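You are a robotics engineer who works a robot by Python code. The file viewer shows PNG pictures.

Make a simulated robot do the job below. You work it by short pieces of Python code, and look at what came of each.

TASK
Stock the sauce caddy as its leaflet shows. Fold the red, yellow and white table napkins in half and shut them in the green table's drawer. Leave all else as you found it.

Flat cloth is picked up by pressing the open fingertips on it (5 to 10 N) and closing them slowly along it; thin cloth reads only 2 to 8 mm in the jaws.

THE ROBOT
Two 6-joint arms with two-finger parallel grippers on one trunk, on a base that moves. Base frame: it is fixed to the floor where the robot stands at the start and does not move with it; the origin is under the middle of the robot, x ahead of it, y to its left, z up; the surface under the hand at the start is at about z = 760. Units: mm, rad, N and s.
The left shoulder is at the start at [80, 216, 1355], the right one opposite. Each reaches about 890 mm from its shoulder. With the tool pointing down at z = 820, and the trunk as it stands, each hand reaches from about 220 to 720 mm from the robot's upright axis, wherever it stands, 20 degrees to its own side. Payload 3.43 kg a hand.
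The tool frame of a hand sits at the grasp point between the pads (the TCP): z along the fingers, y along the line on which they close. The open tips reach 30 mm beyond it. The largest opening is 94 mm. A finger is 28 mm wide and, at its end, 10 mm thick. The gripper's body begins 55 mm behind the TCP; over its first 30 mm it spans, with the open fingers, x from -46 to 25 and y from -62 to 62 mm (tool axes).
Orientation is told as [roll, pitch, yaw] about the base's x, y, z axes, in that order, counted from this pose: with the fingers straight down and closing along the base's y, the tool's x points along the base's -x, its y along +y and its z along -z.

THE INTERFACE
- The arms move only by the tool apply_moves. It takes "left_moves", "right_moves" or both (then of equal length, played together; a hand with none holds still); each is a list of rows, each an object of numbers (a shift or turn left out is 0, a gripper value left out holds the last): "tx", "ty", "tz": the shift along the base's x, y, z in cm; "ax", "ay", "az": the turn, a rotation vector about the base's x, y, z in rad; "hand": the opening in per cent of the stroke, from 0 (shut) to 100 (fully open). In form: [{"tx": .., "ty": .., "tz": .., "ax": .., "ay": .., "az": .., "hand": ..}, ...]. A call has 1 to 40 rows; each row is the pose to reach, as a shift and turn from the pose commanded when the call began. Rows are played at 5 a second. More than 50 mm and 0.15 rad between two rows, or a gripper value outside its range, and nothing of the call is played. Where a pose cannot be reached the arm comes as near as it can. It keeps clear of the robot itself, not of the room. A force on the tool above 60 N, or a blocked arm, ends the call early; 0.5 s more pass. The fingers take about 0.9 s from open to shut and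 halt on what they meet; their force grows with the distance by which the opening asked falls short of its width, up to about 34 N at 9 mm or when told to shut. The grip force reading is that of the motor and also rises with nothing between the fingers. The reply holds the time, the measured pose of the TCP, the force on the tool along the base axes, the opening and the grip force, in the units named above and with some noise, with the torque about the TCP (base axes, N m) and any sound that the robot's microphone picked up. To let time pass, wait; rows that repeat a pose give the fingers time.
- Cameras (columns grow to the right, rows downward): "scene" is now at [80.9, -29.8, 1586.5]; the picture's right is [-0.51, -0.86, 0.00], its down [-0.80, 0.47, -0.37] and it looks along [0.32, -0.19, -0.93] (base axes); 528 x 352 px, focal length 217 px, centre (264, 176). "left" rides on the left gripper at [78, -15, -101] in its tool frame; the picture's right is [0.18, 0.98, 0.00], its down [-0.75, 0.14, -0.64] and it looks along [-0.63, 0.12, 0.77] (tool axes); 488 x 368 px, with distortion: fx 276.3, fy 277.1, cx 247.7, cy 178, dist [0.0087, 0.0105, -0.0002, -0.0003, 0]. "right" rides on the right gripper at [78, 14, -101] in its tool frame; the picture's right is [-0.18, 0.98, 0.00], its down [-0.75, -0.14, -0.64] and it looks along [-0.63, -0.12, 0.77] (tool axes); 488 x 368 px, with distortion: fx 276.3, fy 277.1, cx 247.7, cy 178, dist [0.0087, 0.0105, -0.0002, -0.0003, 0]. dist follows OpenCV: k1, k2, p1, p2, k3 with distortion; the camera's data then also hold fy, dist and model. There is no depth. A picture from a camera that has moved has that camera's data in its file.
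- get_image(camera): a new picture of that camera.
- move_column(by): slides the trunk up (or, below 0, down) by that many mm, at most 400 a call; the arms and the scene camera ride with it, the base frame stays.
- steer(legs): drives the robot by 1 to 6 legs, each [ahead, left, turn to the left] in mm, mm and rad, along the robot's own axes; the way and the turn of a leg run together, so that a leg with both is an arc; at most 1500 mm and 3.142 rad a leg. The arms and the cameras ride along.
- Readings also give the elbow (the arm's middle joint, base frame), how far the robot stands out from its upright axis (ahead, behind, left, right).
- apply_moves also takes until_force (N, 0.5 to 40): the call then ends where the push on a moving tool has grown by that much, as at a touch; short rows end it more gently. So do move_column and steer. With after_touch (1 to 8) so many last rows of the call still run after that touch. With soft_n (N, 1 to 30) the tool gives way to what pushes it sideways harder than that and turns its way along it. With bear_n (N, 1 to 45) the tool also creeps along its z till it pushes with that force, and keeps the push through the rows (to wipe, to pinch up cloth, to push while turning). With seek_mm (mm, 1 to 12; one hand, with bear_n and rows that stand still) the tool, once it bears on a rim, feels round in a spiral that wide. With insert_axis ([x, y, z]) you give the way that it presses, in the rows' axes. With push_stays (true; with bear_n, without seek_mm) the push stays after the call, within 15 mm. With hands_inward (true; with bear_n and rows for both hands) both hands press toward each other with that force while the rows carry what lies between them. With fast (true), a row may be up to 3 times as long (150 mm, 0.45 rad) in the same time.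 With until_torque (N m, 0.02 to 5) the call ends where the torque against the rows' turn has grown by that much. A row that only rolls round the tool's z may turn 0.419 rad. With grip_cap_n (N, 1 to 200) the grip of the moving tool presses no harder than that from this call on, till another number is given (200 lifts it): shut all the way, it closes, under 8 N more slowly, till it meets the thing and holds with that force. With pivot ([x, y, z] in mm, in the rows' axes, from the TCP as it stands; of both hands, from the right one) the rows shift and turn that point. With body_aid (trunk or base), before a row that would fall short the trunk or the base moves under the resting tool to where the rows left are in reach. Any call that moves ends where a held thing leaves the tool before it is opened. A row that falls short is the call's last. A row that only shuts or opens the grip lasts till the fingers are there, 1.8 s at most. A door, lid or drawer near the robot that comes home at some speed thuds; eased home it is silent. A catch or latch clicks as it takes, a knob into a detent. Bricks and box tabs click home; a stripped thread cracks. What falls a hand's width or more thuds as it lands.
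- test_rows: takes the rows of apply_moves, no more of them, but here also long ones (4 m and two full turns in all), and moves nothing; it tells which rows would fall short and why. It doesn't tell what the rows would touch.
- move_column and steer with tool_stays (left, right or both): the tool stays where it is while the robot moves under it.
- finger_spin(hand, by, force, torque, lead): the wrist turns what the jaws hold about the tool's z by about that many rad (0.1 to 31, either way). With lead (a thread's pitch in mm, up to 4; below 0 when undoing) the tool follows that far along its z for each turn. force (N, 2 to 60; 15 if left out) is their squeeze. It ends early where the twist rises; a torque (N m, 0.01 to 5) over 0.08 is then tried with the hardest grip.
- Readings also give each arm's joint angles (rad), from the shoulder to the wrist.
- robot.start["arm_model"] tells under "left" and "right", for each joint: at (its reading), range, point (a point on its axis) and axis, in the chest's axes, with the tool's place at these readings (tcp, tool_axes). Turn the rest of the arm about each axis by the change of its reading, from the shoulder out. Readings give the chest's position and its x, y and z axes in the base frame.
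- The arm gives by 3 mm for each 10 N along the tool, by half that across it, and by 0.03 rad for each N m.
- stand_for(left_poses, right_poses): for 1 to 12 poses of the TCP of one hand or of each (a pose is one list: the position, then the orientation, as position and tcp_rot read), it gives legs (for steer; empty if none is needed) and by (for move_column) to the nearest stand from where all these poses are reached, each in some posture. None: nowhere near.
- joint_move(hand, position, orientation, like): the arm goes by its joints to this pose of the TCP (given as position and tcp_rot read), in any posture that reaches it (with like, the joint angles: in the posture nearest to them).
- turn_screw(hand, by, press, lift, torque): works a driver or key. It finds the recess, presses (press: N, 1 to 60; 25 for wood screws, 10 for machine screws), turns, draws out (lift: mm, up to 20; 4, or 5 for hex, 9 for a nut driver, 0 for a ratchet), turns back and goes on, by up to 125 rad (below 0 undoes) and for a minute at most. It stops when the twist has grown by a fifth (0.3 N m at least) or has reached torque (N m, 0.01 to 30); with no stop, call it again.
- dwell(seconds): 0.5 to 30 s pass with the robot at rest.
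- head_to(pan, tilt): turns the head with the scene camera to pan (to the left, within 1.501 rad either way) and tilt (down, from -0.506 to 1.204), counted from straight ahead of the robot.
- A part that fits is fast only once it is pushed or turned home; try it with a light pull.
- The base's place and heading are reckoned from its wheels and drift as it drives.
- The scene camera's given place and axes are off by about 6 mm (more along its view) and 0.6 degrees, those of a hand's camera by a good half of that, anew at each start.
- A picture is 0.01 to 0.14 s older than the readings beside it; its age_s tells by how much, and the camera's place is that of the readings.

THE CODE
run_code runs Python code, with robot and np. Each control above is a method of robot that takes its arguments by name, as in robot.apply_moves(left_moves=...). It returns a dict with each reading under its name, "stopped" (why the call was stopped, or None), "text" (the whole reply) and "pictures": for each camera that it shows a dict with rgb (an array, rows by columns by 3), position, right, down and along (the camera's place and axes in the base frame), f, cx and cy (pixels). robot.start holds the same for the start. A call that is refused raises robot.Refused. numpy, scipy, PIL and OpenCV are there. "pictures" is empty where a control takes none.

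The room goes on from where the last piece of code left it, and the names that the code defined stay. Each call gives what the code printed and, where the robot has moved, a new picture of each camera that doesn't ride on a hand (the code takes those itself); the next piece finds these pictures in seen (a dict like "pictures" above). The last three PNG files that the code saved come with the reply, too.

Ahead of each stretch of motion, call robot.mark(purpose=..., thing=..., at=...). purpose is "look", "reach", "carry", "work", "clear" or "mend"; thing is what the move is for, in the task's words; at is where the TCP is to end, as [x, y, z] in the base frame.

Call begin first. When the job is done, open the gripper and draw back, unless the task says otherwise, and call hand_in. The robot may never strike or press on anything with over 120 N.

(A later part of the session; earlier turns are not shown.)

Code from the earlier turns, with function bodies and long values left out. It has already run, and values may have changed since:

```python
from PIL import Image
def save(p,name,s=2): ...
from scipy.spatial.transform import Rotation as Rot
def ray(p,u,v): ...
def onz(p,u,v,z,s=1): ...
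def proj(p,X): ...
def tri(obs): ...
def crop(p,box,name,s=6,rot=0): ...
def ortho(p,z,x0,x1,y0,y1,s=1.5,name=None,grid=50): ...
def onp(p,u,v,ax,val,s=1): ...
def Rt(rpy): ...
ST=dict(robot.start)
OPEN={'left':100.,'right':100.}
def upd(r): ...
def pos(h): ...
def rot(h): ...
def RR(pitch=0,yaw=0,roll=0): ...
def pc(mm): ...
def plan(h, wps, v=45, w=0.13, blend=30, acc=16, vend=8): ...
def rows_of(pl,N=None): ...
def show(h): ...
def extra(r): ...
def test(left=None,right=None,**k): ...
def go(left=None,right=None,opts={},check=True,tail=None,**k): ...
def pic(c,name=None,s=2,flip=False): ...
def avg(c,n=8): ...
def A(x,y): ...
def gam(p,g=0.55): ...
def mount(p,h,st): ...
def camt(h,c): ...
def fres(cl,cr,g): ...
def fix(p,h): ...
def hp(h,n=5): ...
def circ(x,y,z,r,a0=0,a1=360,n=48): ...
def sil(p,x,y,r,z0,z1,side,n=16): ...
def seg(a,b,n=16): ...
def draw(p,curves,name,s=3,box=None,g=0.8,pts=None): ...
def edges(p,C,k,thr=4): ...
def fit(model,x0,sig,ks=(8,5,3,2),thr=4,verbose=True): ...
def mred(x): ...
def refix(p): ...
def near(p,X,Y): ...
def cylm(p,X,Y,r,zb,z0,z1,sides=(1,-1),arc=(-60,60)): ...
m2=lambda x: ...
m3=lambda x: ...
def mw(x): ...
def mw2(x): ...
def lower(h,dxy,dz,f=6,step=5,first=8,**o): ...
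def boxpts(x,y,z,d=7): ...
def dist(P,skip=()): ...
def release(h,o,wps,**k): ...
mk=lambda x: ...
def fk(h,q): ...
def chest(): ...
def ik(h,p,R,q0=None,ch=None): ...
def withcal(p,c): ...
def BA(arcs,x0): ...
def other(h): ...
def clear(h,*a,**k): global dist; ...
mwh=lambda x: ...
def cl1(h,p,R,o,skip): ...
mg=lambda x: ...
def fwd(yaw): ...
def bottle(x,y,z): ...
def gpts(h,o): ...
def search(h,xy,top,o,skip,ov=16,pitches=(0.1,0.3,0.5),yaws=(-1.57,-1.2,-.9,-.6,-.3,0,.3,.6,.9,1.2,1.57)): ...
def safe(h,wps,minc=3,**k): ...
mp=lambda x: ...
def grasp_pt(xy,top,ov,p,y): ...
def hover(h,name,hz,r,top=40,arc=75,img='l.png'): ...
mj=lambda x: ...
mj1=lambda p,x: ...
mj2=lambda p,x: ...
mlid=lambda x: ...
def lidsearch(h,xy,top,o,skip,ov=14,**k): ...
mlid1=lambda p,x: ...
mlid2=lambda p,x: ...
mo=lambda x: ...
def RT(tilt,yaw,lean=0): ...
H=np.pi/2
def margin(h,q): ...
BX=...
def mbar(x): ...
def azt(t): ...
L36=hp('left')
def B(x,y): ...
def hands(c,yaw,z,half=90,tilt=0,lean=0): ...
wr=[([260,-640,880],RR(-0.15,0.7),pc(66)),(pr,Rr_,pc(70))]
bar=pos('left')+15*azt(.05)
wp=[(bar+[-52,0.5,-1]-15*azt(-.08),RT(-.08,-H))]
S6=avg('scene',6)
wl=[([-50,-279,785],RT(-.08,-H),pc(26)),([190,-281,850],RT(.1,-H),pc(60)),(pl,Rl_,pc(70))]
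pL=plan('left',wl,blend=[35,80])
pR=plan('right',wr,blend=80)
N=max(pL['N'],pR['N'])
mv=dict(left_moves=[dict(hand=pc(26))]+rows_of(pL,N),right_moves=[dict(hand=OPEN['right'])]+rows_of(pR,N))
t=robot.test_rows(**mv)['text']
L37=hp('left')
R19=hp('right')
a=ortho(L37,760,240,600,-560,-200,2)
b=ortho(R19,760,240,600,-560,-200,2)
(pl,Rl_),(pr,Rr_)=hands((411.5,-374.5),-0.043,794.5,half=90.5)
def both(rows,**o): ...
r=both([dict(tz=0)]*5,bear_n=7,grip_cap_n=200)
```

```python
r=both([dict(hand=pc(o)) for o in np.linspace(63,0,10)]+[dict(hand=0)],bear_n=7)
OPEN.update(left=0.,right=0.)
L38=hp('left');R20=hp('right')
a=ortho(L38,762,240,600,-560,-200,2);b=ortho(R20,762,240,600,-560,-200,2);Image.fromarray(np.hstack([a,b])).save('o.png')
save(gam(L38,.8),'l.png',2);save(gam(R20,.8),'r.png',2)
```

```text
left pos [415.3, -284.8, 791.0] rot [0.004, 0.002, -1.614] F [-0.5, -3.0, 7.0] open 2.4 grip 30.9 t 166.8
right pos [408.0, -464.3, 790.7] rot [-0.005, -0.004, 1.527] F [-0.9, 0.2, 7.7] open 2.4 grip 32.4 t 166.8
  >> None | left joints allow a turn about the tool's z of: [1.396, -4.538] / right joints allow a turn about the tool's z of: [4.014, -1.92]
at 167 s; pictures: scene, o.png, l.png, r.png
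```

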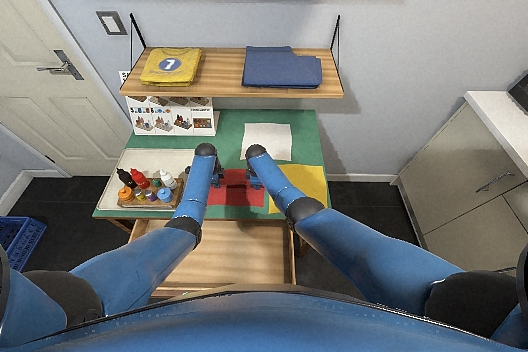

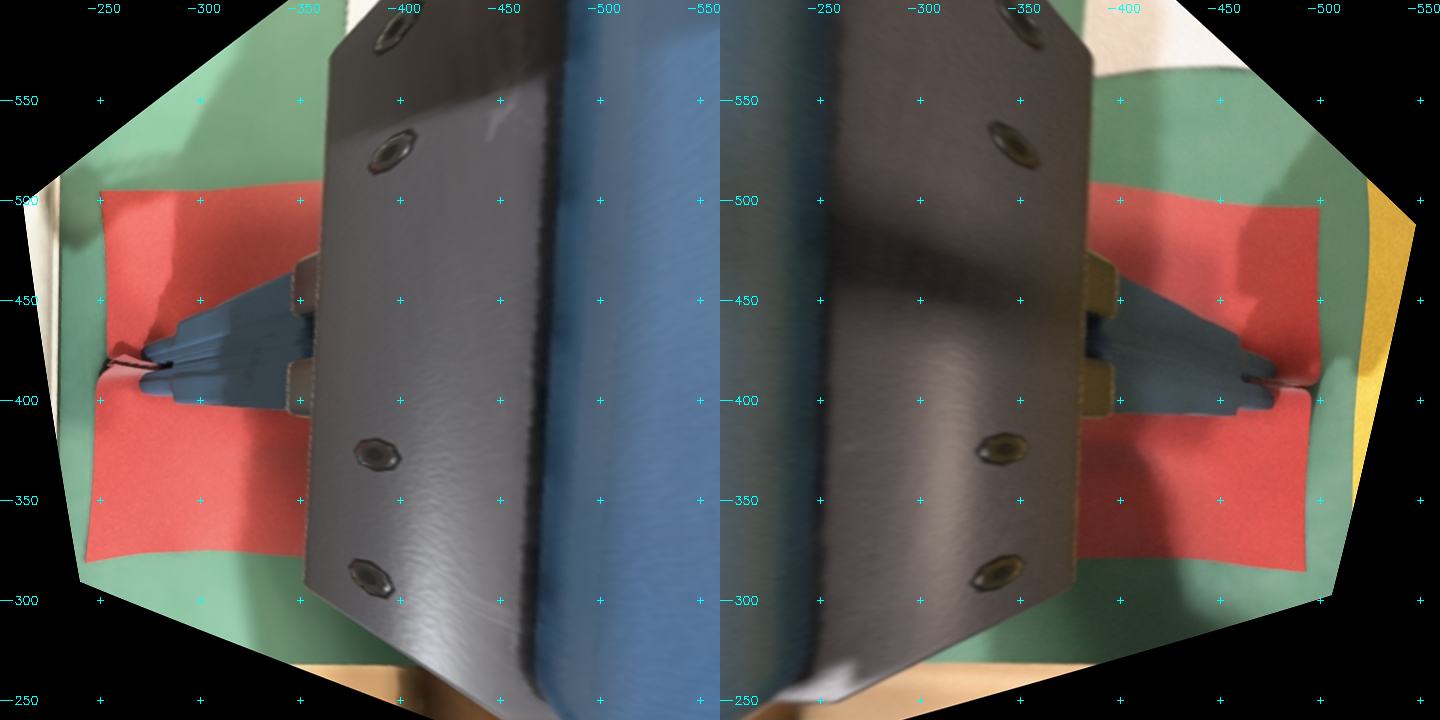

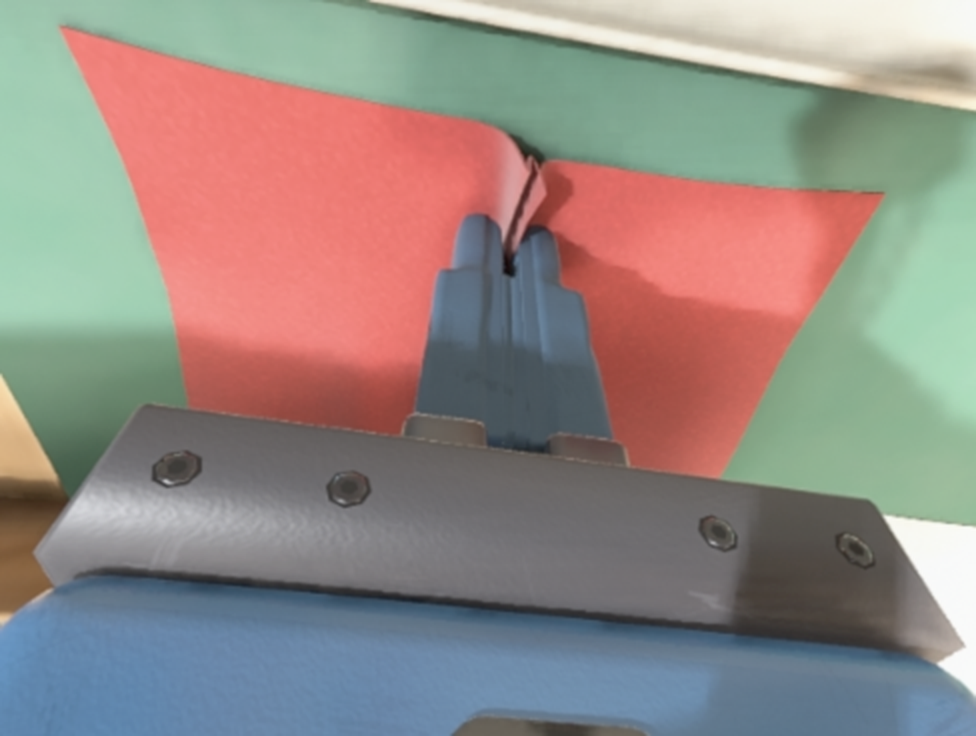

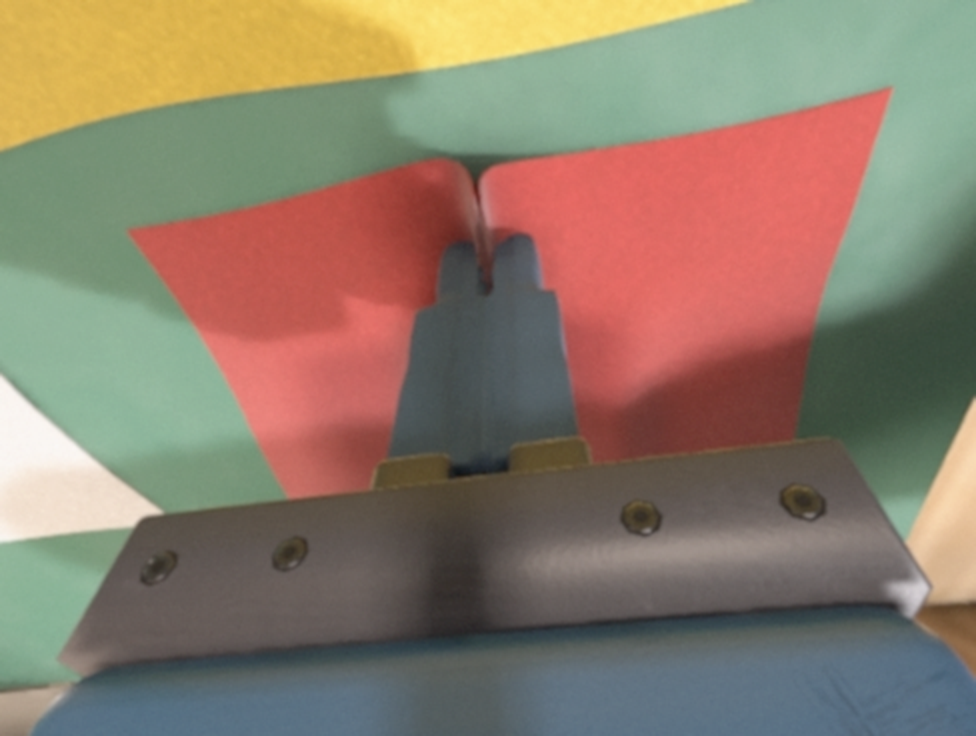

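```python
def pair(x,y,ztip,tilt,yaw=-0.01,half=90):
    c=np.array([x,y,ztip])-30*Rot.from_euler('z',yaw).apply(azt(tilt))
    return hands(c[:2],yaw,c[2],half,tilt)
def two(lst,o=None):
    wl=[];wr=[]
    for q in lst:
        a,b=pair(*q[:4],**(q[5] if len(q)>5 else {}));hh=q[4] if len(q)>4 else None
        wl.append((a[0],a[1],hh));wr.append((b[0],b[1],hh))
    return wl,wr
def rows2(wl,wr,**k):
    pL=plan('left',wl,**k);pR=plan('right',wr,**k);N=max(pL['N'],pR['N'])
    return dict(left_moves=rows_of(pL,N),right_moves=rows_of(pR,N))
for yc in(-190,-230,-270):
    lst=[(408,-374.5,868,.18,None,dict(yaw=-.043)),(215,yc-20,872,.42),(228,yc,790,.4),(238,yc,745,.4),(128,yc,656,.45)]
    wl,wr=two(lst);print(yc);test(left=wl,right=wr,blend=35,v=30)
    clear('left',wl,blend=35,skip=('table',));clear('right',wr,blend=35,skip=('table',))
```

```text
-190
23 left hand would fall short: row 21, 22, 23 (row 21: the arm would meet the robot's body; short by 32.0 mm and 0.017 rad; the last pose is in reach with the trunk moved by 100.0 mm; with body_aid the robot looks for a place from which the rows are in reach)
right hand would fall short: row 12, 13, 14, 15, 16, 17, 18, 19, 20, 21, 22, 23 (row 12: the arm would meet the robot's body; short by 8.0 mm and 0.0 rad; no clear posture reaches the last pose from here; it does with the base 0.0 mm ahead and 200.0 to the left; with body_aid the robot looks for a place from which the rows are in reach)
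finger-dfloor 4 at [ 116. -100.  683.]; body-dfront 14 at [ 116. -100.  683.]
finger-dfloor 4 at [ 114. -280.  683.]; body-dfront 12 at [ 114. -280.  683.]; cam-dfront 24 at [ 114. -280.  683.]
-230
22 left hand would fall short: row 19, 20, 21, 22 (row 19: the arm would meet the robot's body; short by 22.0 mm and 0.0 rad; the last pose is in reach with the trunk moved by 100.0 mm; with body_aid the robot looks for a place from which the rows are in reach)
right hand would fall short: row 12, 13, 14, 15, 16, 17, 18, 19, 20, 21, 22 (row 12: the arm would meet the robot's body; short by 9.0 mm and 0.0 rad; no clear posture reaches the last pose from here; it does with the base 0.0 mm ahead and 200.0 to the left; with body_aid the robot looks for a place from which the rows are in reach)
finger-dfloor 4 at [ 116. -140.  683.]; body-dfront 14 at [ 116. -140.  683.]
finger-dfloor 4 at [ 114. -320.  683.]; body-dfront 12 at [ 114. -320.  683.]; cam-dfront 24 at [ 114. -320.  683.]
-270
22 left hand would fall short: row 19, 20, 21, 22 (row 19: the arm would meet the robot's body; short by 17.0 mm and 0.0 rad; the last pose is in reach with the trunk moved by 150.0 mm; with body_aid the robot looks for a place from which the rows are in reach)
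right hand would fall short: row 18, 19, 20, 21, 22 (row 18: the arm would meet the robot's body; short by 28.0 mm and 0.017 rad; no clear posture reaches the last pose from here; it does with the base -71.0 mm ahead and 71.0 to the left; it does with the tool turned by [0.332, 0.367, 0.157] rad about the base axes; with body_aid the robot looks for a place from which the rows are in reach)
finger-dfloor 4 at [ 116. -180.  683.]; body-dfront 14 at [ 116. -180.  683.]
finger-dfloor 4 at [ 114. -360.  683.]; body-dfront 12 at [ 114. -360.  683.]; cam-dfront 24 at [ 114. -360.  683.]
at 167 s; pictures: scene
```

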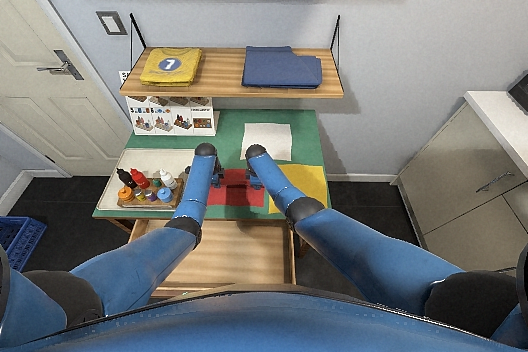

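```python
for yc in(-330,-380,-420,-455):
  for tl in(.45,.25):
    lst=[(408,-374.5,868,.18,None,dict(yaw=-.043)),(215,yc,872,.42),(228,yc,790,tl),(238,yc,745,tl),(128,yc,656,tl),(105,yc,700,tl)]
    wl,wr=two(lst);mv=rows2(wl,wr,blend=35,v=30);t=robot.test_rows(**mv)['text']
    print(yc,tl,len(mv['left_moves']),' || '.join(l[:150] for l in t.split('\n')))
```

```text
-330 0.45 23 left hand would fall short: row 21, 22, 23 (row 21: the arm would meet the robot's body; short by 4.0 mm and 0.0 rad; the last pose is in reach with t || right hand would fall short: row 19, 20, 21, 22, 23 (row 19: the arm would meet the robot's body; short by 11.0 mm and 0.0 rad; no clear posture reach
-330 0.25 23 right hand would fall short: row 21, 22, 23 (row 21: the arm would meet the robot's body; short by 5.0 mm and 0.0 rad; no clear posture reaches the la
-380 0.45 23 right hand would fall short: row 21, 22, 23 (row 21: the arm would meet the robot's body; short by 8.0 mm and 0.0 rad; no clear posture reaches the la
-380 0.25 22 every row is in reach
-420 0.45 23 right hand would fall short: row 23 (row 23: the arm would meet the robot's body; short by 15.0 mm and 0.0 rad; no clear posture reaches the last pose
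-420 0.25 23 every row is in reach
-455 0.45 23 every row is in reach
-455 0.25 23 every row is in reach
at 167 s; pictures: scene
```

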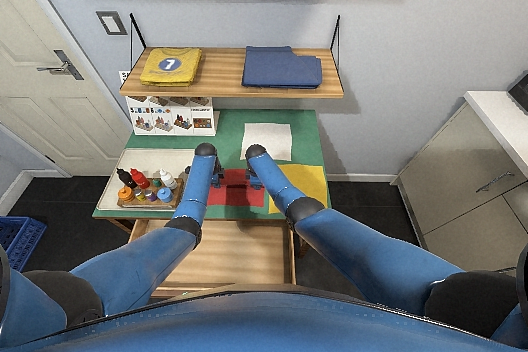

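```python
YC=-450
lst=[(410,-374.5,868,.18,None,dict(yaw=-.043)),(212,YC+5,876,.42),(214,YC,805,.4)]
wl,wr=two(lst)
robot.mark(purpose='carry',thing='red napkin',at=[116,YC+90,683])
r=go(left=wl,right=wr,blend=30,v=24,acc=6)
L39=hp('left');R21=hp('right');S7=avg('scene',4)
save(gam(L39,.8),'l.png',2);save(gam(R21,.8),'r.png',2);crop(gam(S7,.8),(180,150,350,310),'s.png',6)
```

```text
left pos [203.7, -360.1, 829.2] rot [0.394, 0.0, -1.581] F [-0.3, -2.0, 1.2] open 2.4 grip 30.8 t 171.0
right pos [200.2, -540.9, 829.2] rot [-0.396, 0.0, 1.559] F [0.4, 1.9, -0.3] open 2.4 grip 32.3 t 171.0
  >> None | left joints allow a turn about the tool's z of: [1.745, -4.189] / right joints allow a turn about the tool's z of: [3.84, -2.094]
at 172 s; pictures: scene, l.png, r.png, s.png
```

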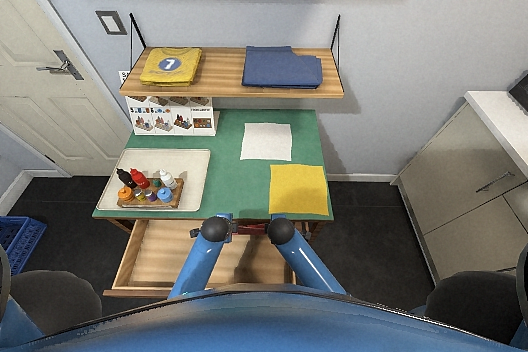

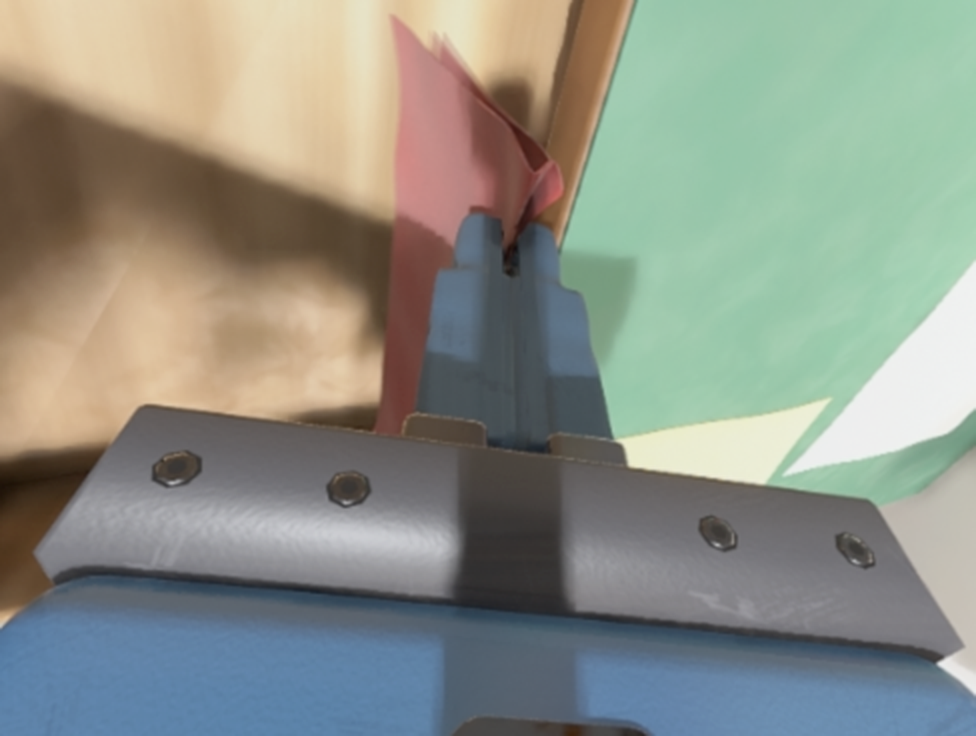

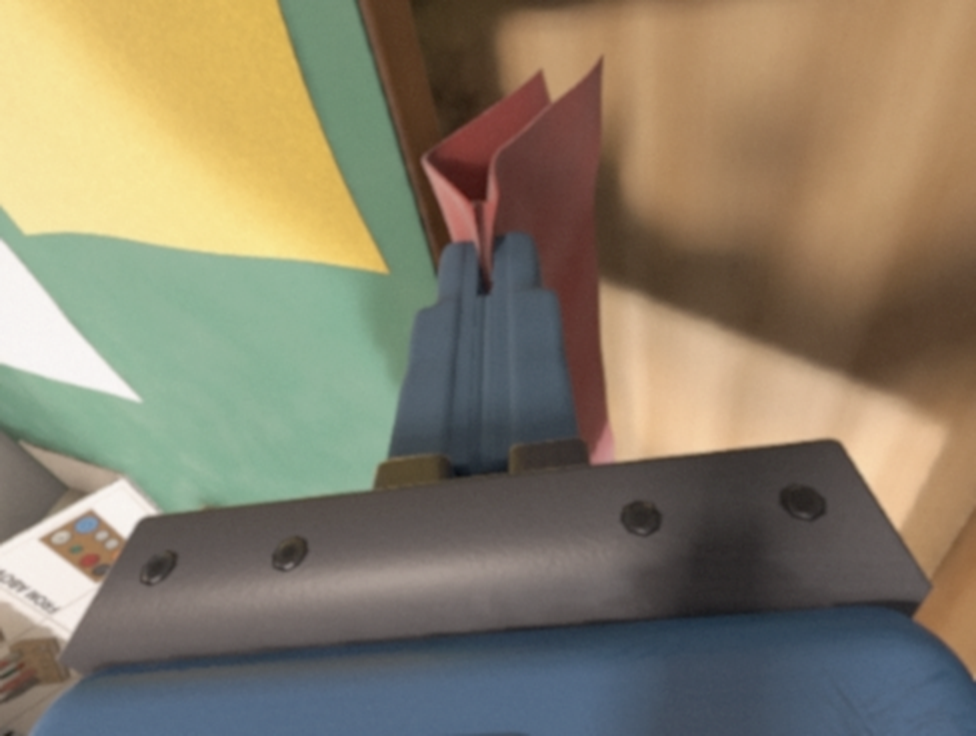

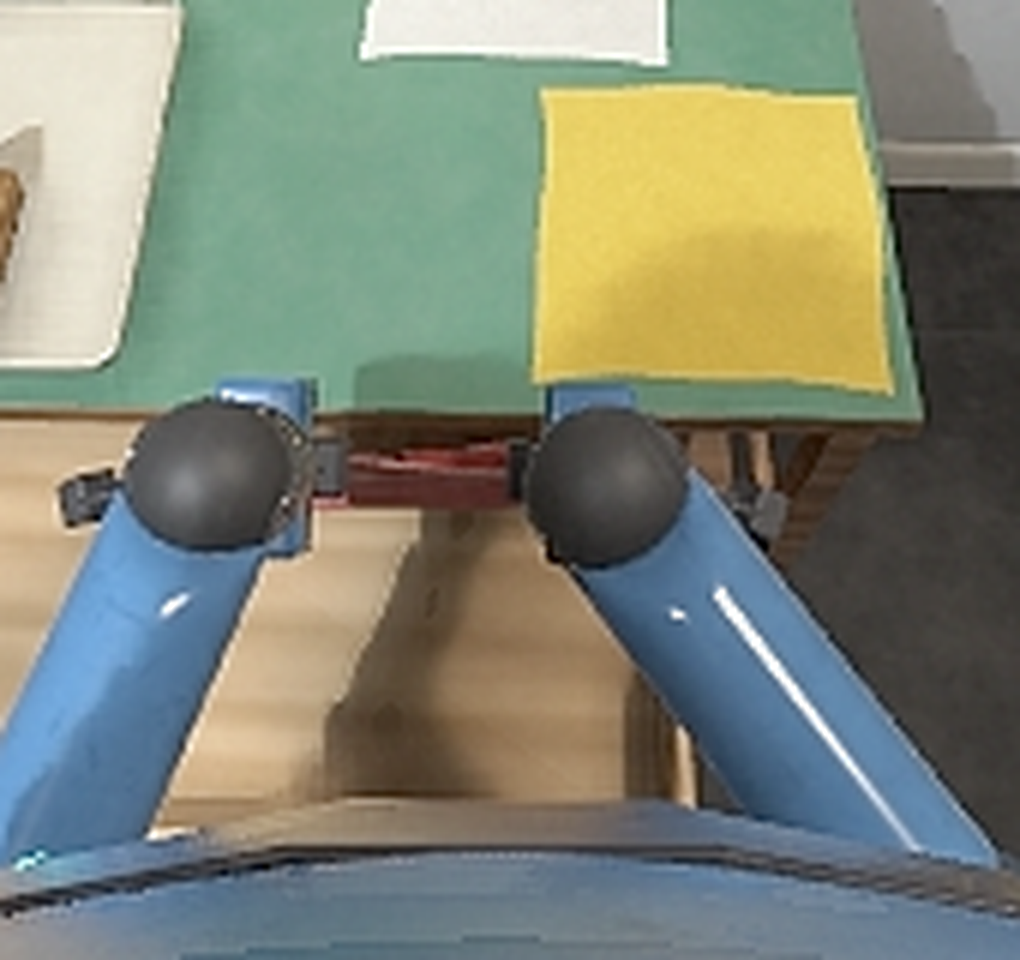

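```python
print('floor',onp(L39,20,453,1,-596,2),onp(L39,120,448,1,-596,2))
lst=[(226,YC,775,.42),(232,YC,742,.43),(124,YC,659,.45)]
wl,wr=two(lst)
clear('right',wr,blend=12);
r=go(left=wl,right=wr,blend=12,v=8,acc=5,opts=dict(until_force=8))
L40=hp('left');R22=hp('right');S7=avg('scene',4)
save(gam(L40,.8),'l.png',2);save(gam(R22,.8),'r.png',2);crop(gam(S7,.8),(180,190,350,310),'s.png',6)
```

```text
floor [  16.68 -596.    621.27] [  67.64 -596.    629.94]
finger-dfloor 7 at [ 110. -540.  686.]; body-dfront 12 at [ 110. -540.  686.]; finger-table 18 at [ 217. -540.  778.]; cam-dright 23 at [ 110. -540.  686.]; cam-dfront 23 at [ 110. -540.  686.]
left pos [111.2, -359.1, 685.7] rot [0.452, -0.004, -1.581] F [1.0, -3.1, 0.8] open 2.4 grip 30.9 t 180.2
right pos [111.1, -540.0, 685.2] rot [-0.445, 0.003, 1.566] F [-0.2, 0.8, 1.1] open 2.4 grip 32.7 t 180.2
  >> None | left joints allow a turn about the tool's z of: [2.094, -3.665] / right joints allow a turn about the tool's z of: [3.316, -2.443]
at 180 s; pictures: scene, l.png, r.png, s.png
```

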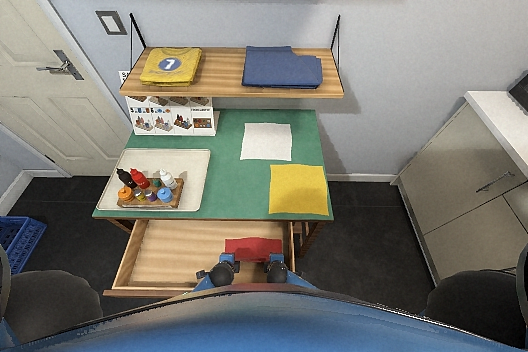

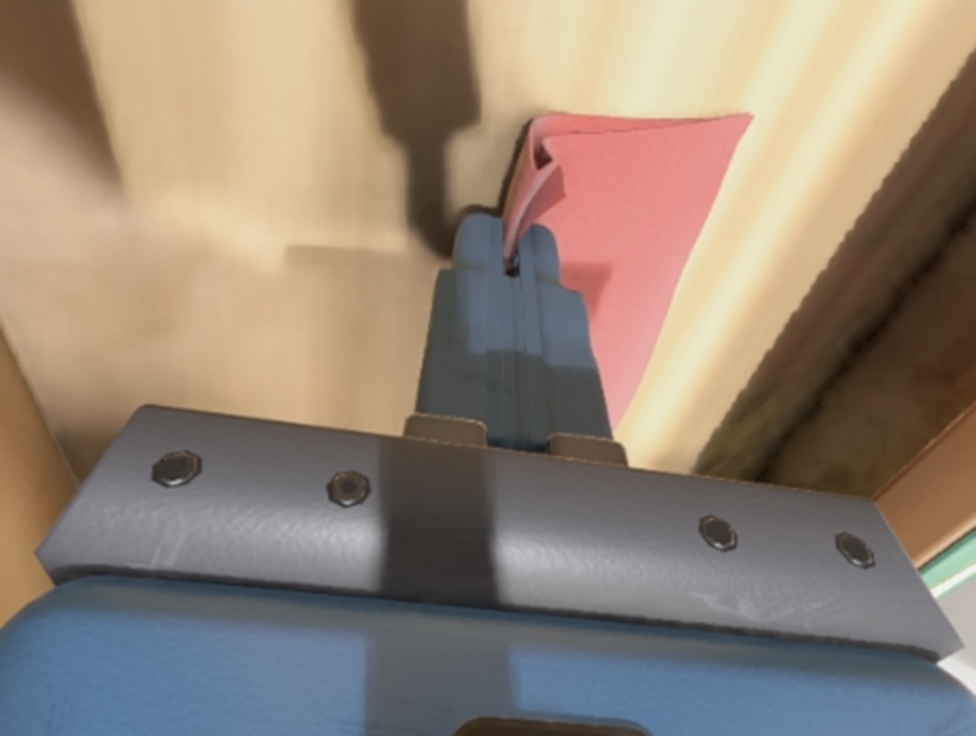

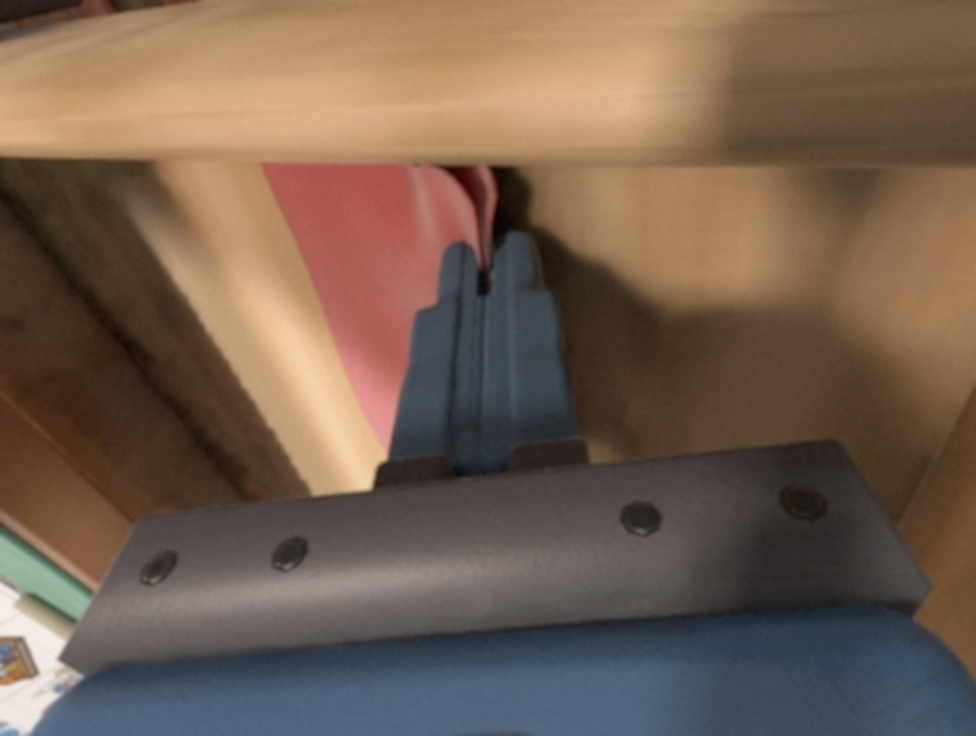

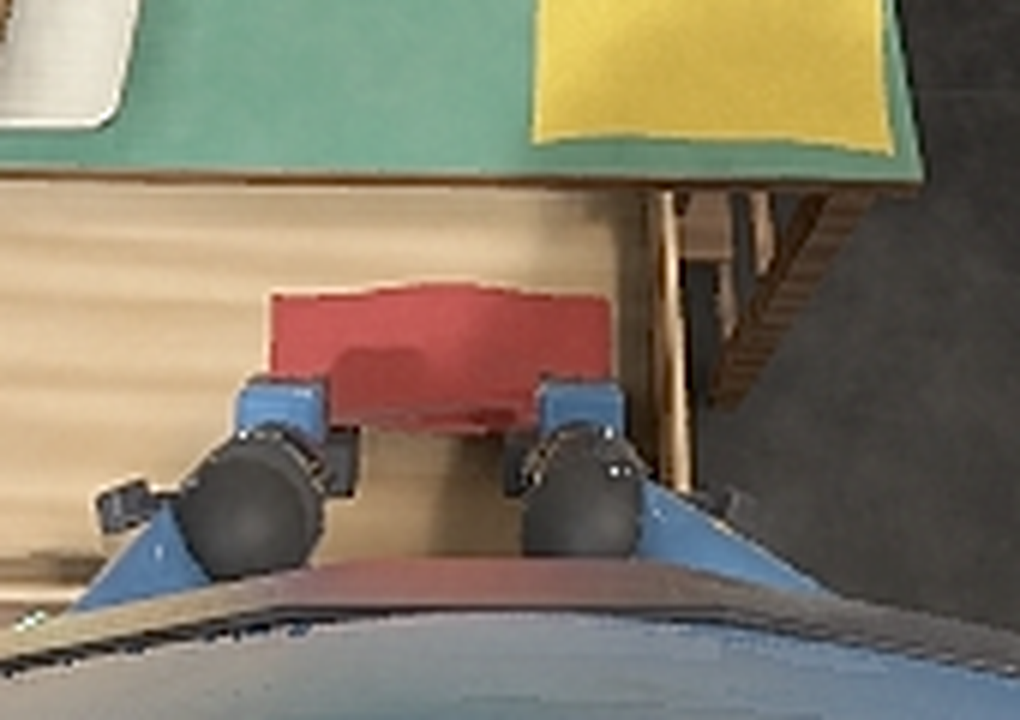

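```python
print(tri([(L40,752,114,2),(S7,1080+272,1140+296,6)]))
for z in(635,640,645,650): print(z,onz(L40,752,114,z,2),onz(L40,540,113,z,2),onz(L40,615,428,z,2),onz(L40,78,482,z,2))
print('right wall top',onp(R22,500,164,1,-596,2),onp(R22,900,166,1,-596,2))
```

```text
(array([ 212.93, -320.39,  643.87]), [1.1, 1.1])
635 [ 223.25 -324.03  635.  ] [ 140.88 -326.5   635.  ] [ 230.38 -483.68  635.  ] [  10.34 -438.4   635.  ]
640 [ 216.94 -322.46  640.  ] [ 137.64 -324.83  640.  ] [ 223.81 -476.15  640.  ] [  11.98 -432.56  640.  ]
645 [ 210.63 -320.88  645.  ] [ 134.41 -323.16  645.  ] [ 217.23 -468.61  645.  ] [  13.61 -426.71  645.  ]
650 [ 204.32 -319.3   650.  ] [ 131.17 -321.49  650.  ] [ 210.66 -461.08  650.  ] [  15.25 -420.87  650.  ]
right wall top [  85.12 -596.    713.94] [  46.79 -596.    714.94]
at 180 s; pictures: none, as the robot has not moved
```

```python
BX.update(dfront=((-17,14),(-650,95),(633,730)),dright=((0,270),(-612,-595),(640,716)),dleft=((0,270),(42,62),(640,716)),dfloor=((0,400),(-615,62),(632,642)))
def runrows(mv,**o):
    t=robot.test_rows(**mv)['text']
    if 'every row is in reach' not in t: raise RuntimeError(t)
    r=upd(robot.apply_moves(**mv,**o))
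    for h in('left','right'):
        if h+'_moves' in mv:
            if 'hand' in mv[h+'_moves'][-1]: OPEN[h]=mv[h+'_moves'][-1]['hand']
            show(h)
    extra(r);return r
def absrows(lst):
    mv=dict(left_moves=[],right_moves=[])
    for q in lst:
        for h,(p,R) in zip(('left','right'),pair(*q[:4],**(q[5] if len(q)>5 else {}))):
            d=(p-pos(h))/10;a=(R*rot(h).inv()).as_rotvec()
            mv[h+'_moves'].append(dict(tx=float(d[0]),ty=float(d[1]),tz=float(d[2]),ax=float(a[0]),ay=float(a[1]),az=float(a[2]),hand=pc(q[4])))
    return mv
lst=[(120,YC,656,.44,0),(116,YC,654,.43,0),(116,YC,654,.43,22),(112,YC,658,.41,22),(106,YC,666,.38,24),(102,YC,680,.35,28),(104,YC,702,.33,34),(114,YC,730,.3,40),(130,YC,760,.3,46),(142,YC,778,.3,50)]
wl,wr=two([q[:4]+(pc(q[4]),) for q in lst]);clear('right',wr,blend=0)
robot.mark(purpose='clear',thing='red napkin',at=[133,YC+90,807])
runrows(absrows(lst))
L41=hp('left');R23=hp('right');S8=avg('scene',4)
save(gam(L41,.8),'l.png',2);save(gam(R23,.8),'r.png',2)
a=ortho(L41,645,20,300,-620,-280,2.4);b=ortho(R23,645,20,300,-620,-280,2.4);Image.fromarray(np.hstack([a,b])).save('o.png')
```

```text
finger-dfloor 4 at [ 102. -540.  682.]; body-dfront 9 at [ 102. -540.  682.]; cam-dfront 21 at [ 102. -540.  682.]
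left pos [134.4, -359.5, 807.6] rot [0.298, 0.004, -1.583] F [0.2, 0.2, 1.4] open 49.6 grip 0.0 t 183.1
right pos [132.4, -540.7, 807.2] rot [-0.3, 0.0, 1.559] F [-1.8, 0.6, -1.9] open 50.4 grip 0.2 t 183.1
  >> None | left joints allow a turn about the tool's z of: [1.745, -4.014] / right joints allow a turn about the tool's z of: [3.665, -2.094]
at 183 s; pictures: scene, l.png, r.png, o.png
```

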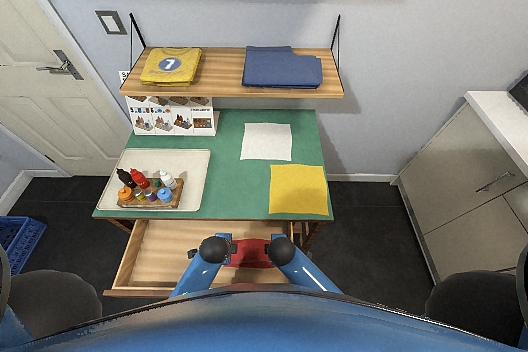

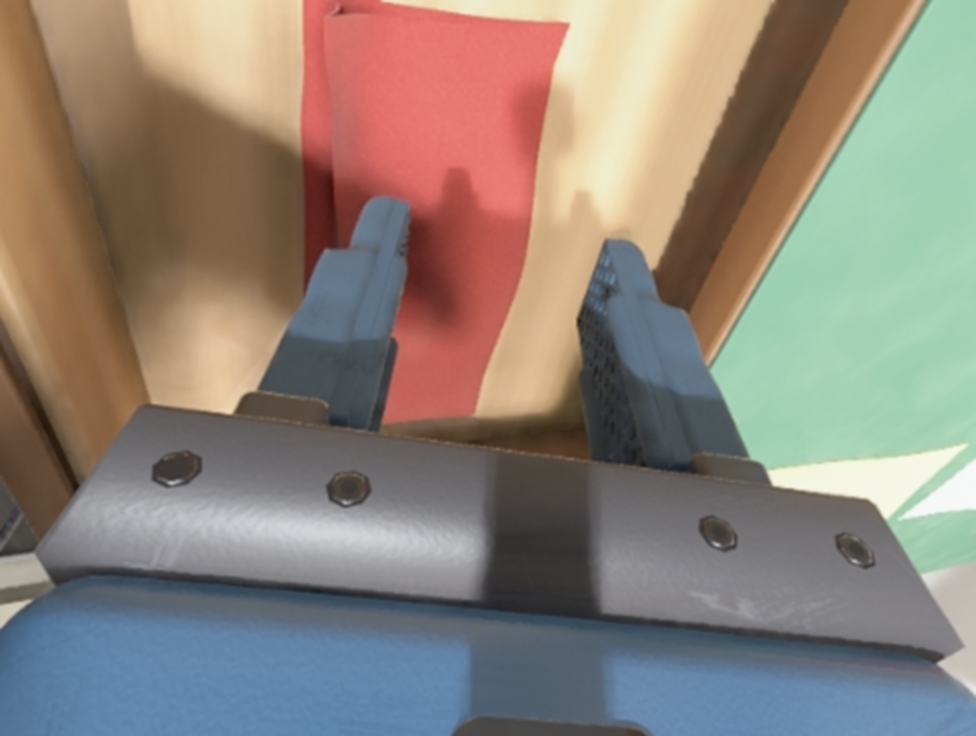

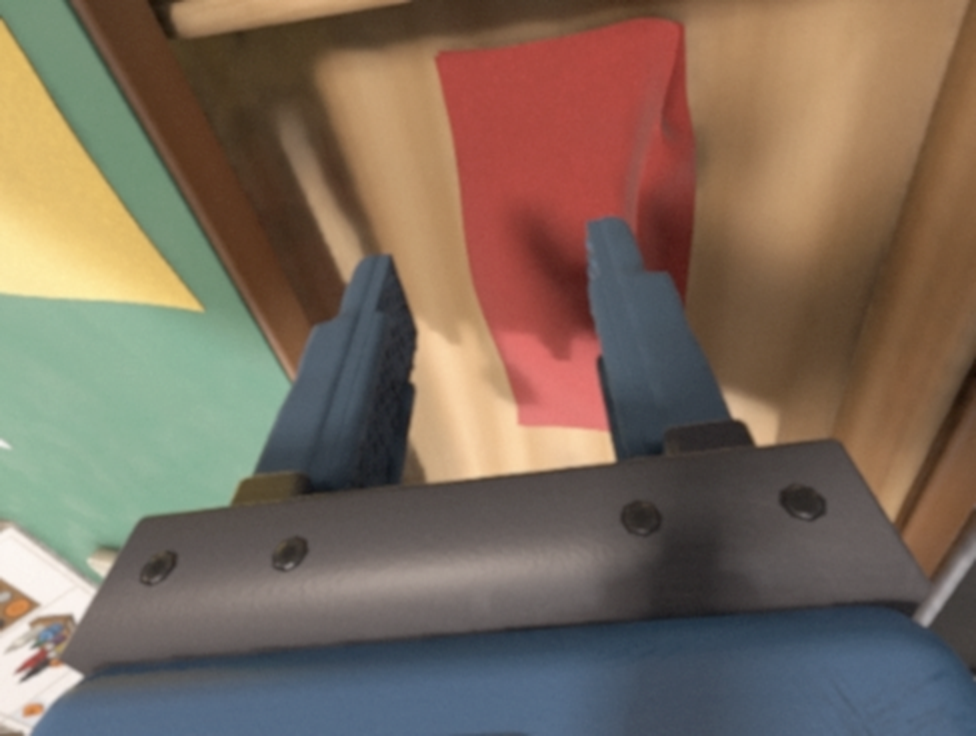

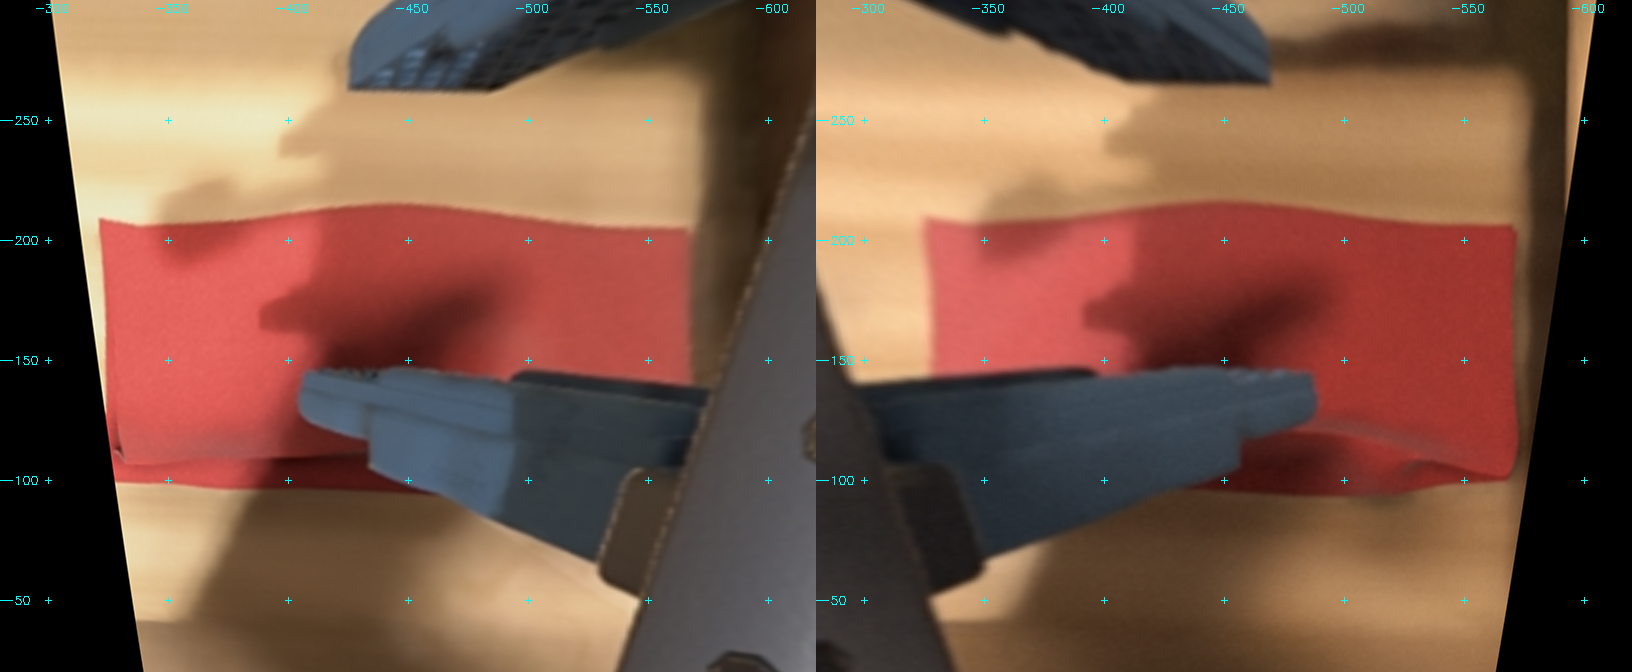

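```python
(pl,Rl_),(pr,Rr_)=hands((408,-642),-0.035,825)
wl=[([240,-440,850],RT(.2,-H),pc(48)),(pl,Rl_,pc(48))];wr=[([238,-621,850],RT(.2,H),pc(48)),(pr,Rr_,pc(48))]
safe('left',wl,blend=70);safe('right',wr,blend=70)
test(left=wl+[(pl-[0,0,35],)],right=wr+[(pr-[0,0,35],)],blend=70)
print(ik('left',pl-[0,0,35],Rl_)[0],ik('right',pr-[0,0,35],Rr_)[0])
```

```text
body-otherhand 19 at [ 230. -432.  841.]
clear
11 every row is in reach
[-0.5   0.8   0.    0.45 -0.   -1.25 -1.11] [ 0.05  0.42  0.    1.12  0.   -1.55 -1.58]
at 183 s; pictures: scene
```

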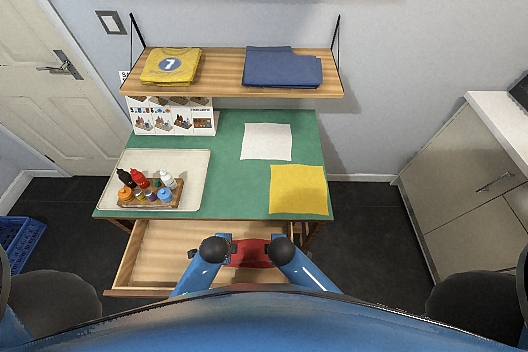

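```python
robot.mark(purpose='reach',thing='yellow napkin',at=[float(pl[0]),float(pl[1]),791])
go(left=wl,right=wr,blend=70,v=42);print(ST['chest position'])
L42=hp('left');R24=hp('right')
a=ortho(L42,761,230,590,-830,-470,2);b=ortho(R24,761,230,590,-830,-470,2);Image.fromarray(np.hstack([a,b])).save('o.png')
```

```text
left pos [410.9, -551.5, 824.5] rot [0.0, -0.002, -1.604] F [0.1, 0.7, -0.2] open 49.6 grip 0.0 t 185.7
right pos [404.0, -731.1, 825.5] rot [-0.004, 0.0, 1.534] F [1.0, 0.6, -1.6] open 47.4 grip 0.0 t 185.7
  >> None | left joints allow a turn about the tool's z of: [1.92, -4.014] / right joints allow a turn about the tool's z of: [4.538, -1.396]
[-174.4, -492.2, 1355.1]
at 186 s; pictures: scene, o.png
```

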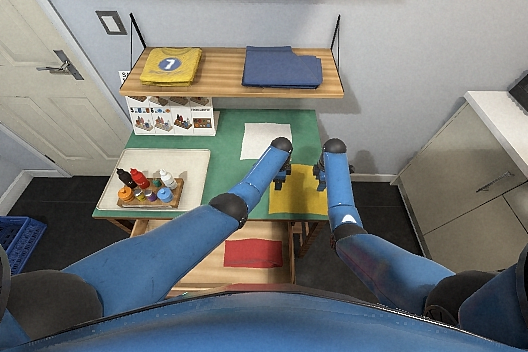

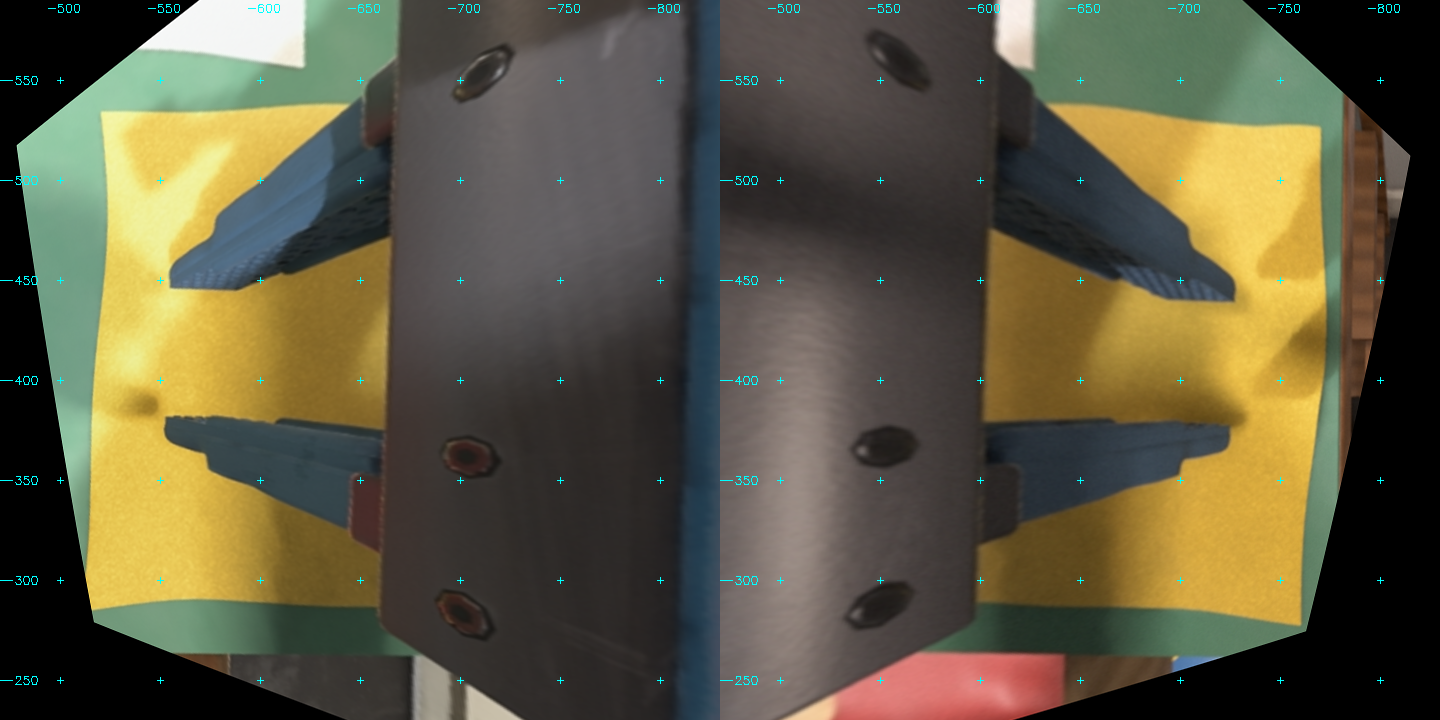

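```python
def pinch(c,yaw,thing,o0=48):
    (pl,Rl_),(pr,Rr_)=hands(c,yaw,794,half=90.5)
    go(left=[(pl,Rl_)],right=[(pr,Rr_)],v=20)
    robot.mark(purpose='work',thing=thing,at=[float(pl[0]),float(pl[1]),790])
    r=both([dict(tz=0)]*4+[dict(hand=pc(o)) for o in np.linspace(o0-7,0,7)]+[dict(hand=0)],bear_n=7);OPEN.update(left=0.,right=0.)
    L=hp('left');R=hp('right');x,y=int(c[0]),int(c[1])
    a=ortho(L,762,x-180,x+180,y-180,y+180,2);b=ortho(R,762,x-180,x+180,y-180,y+180,2);Image.fromarray(np.hstack([a,b])).save('o.png')
    Image.fromarray(np.hstack([gam(q,.8)['rgb'][40:160,190:310] for q in (L,R)])).resize((1440,720),Image.BICUBIC).save('a.png');return L,R
L43,R25=pinch((408,-644.7),-0.044,'yellow napkin')
```

```text
left pos [412.1, -555.8, 793.8] rot [0.0, -0.002, -1.613] F [-0.3, 0.3, 0.3] open 49.6 grip 0.1 t 186.8
right pos [404.7, -735.5, 793.1] rot [-0.002, 0.0, 1.525] F [-0.1, 0.3, 2.0] open 47.4 grip 0.0 t 186.8
  >> None | left joints allow a turn about the tool's z of: [1.745, -4.014] / right joints allow a turn about the tool's z of: [4.538, -1.396]
left pos [412.3, -555.7, 791.2] rot [0.005, -0.002, -1.613] F [-0.5, 0.2, 7.2] open 2.2 grip 7.7 t 196.4
right pos [403.7, -734.7, 790.7] rot [-0.003, 0.005, 1.529] F [0.0, -0.6, 7.2] open 3.0 grip 7.5 t 196.4
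  >> None | left joints allow a turn about the tool's z of: [1.745, -4.014] / right joints allow a turn about the tool's z of: [4.538, -1.396]
at 196 s; pictures: scene, o.png, a.png
```

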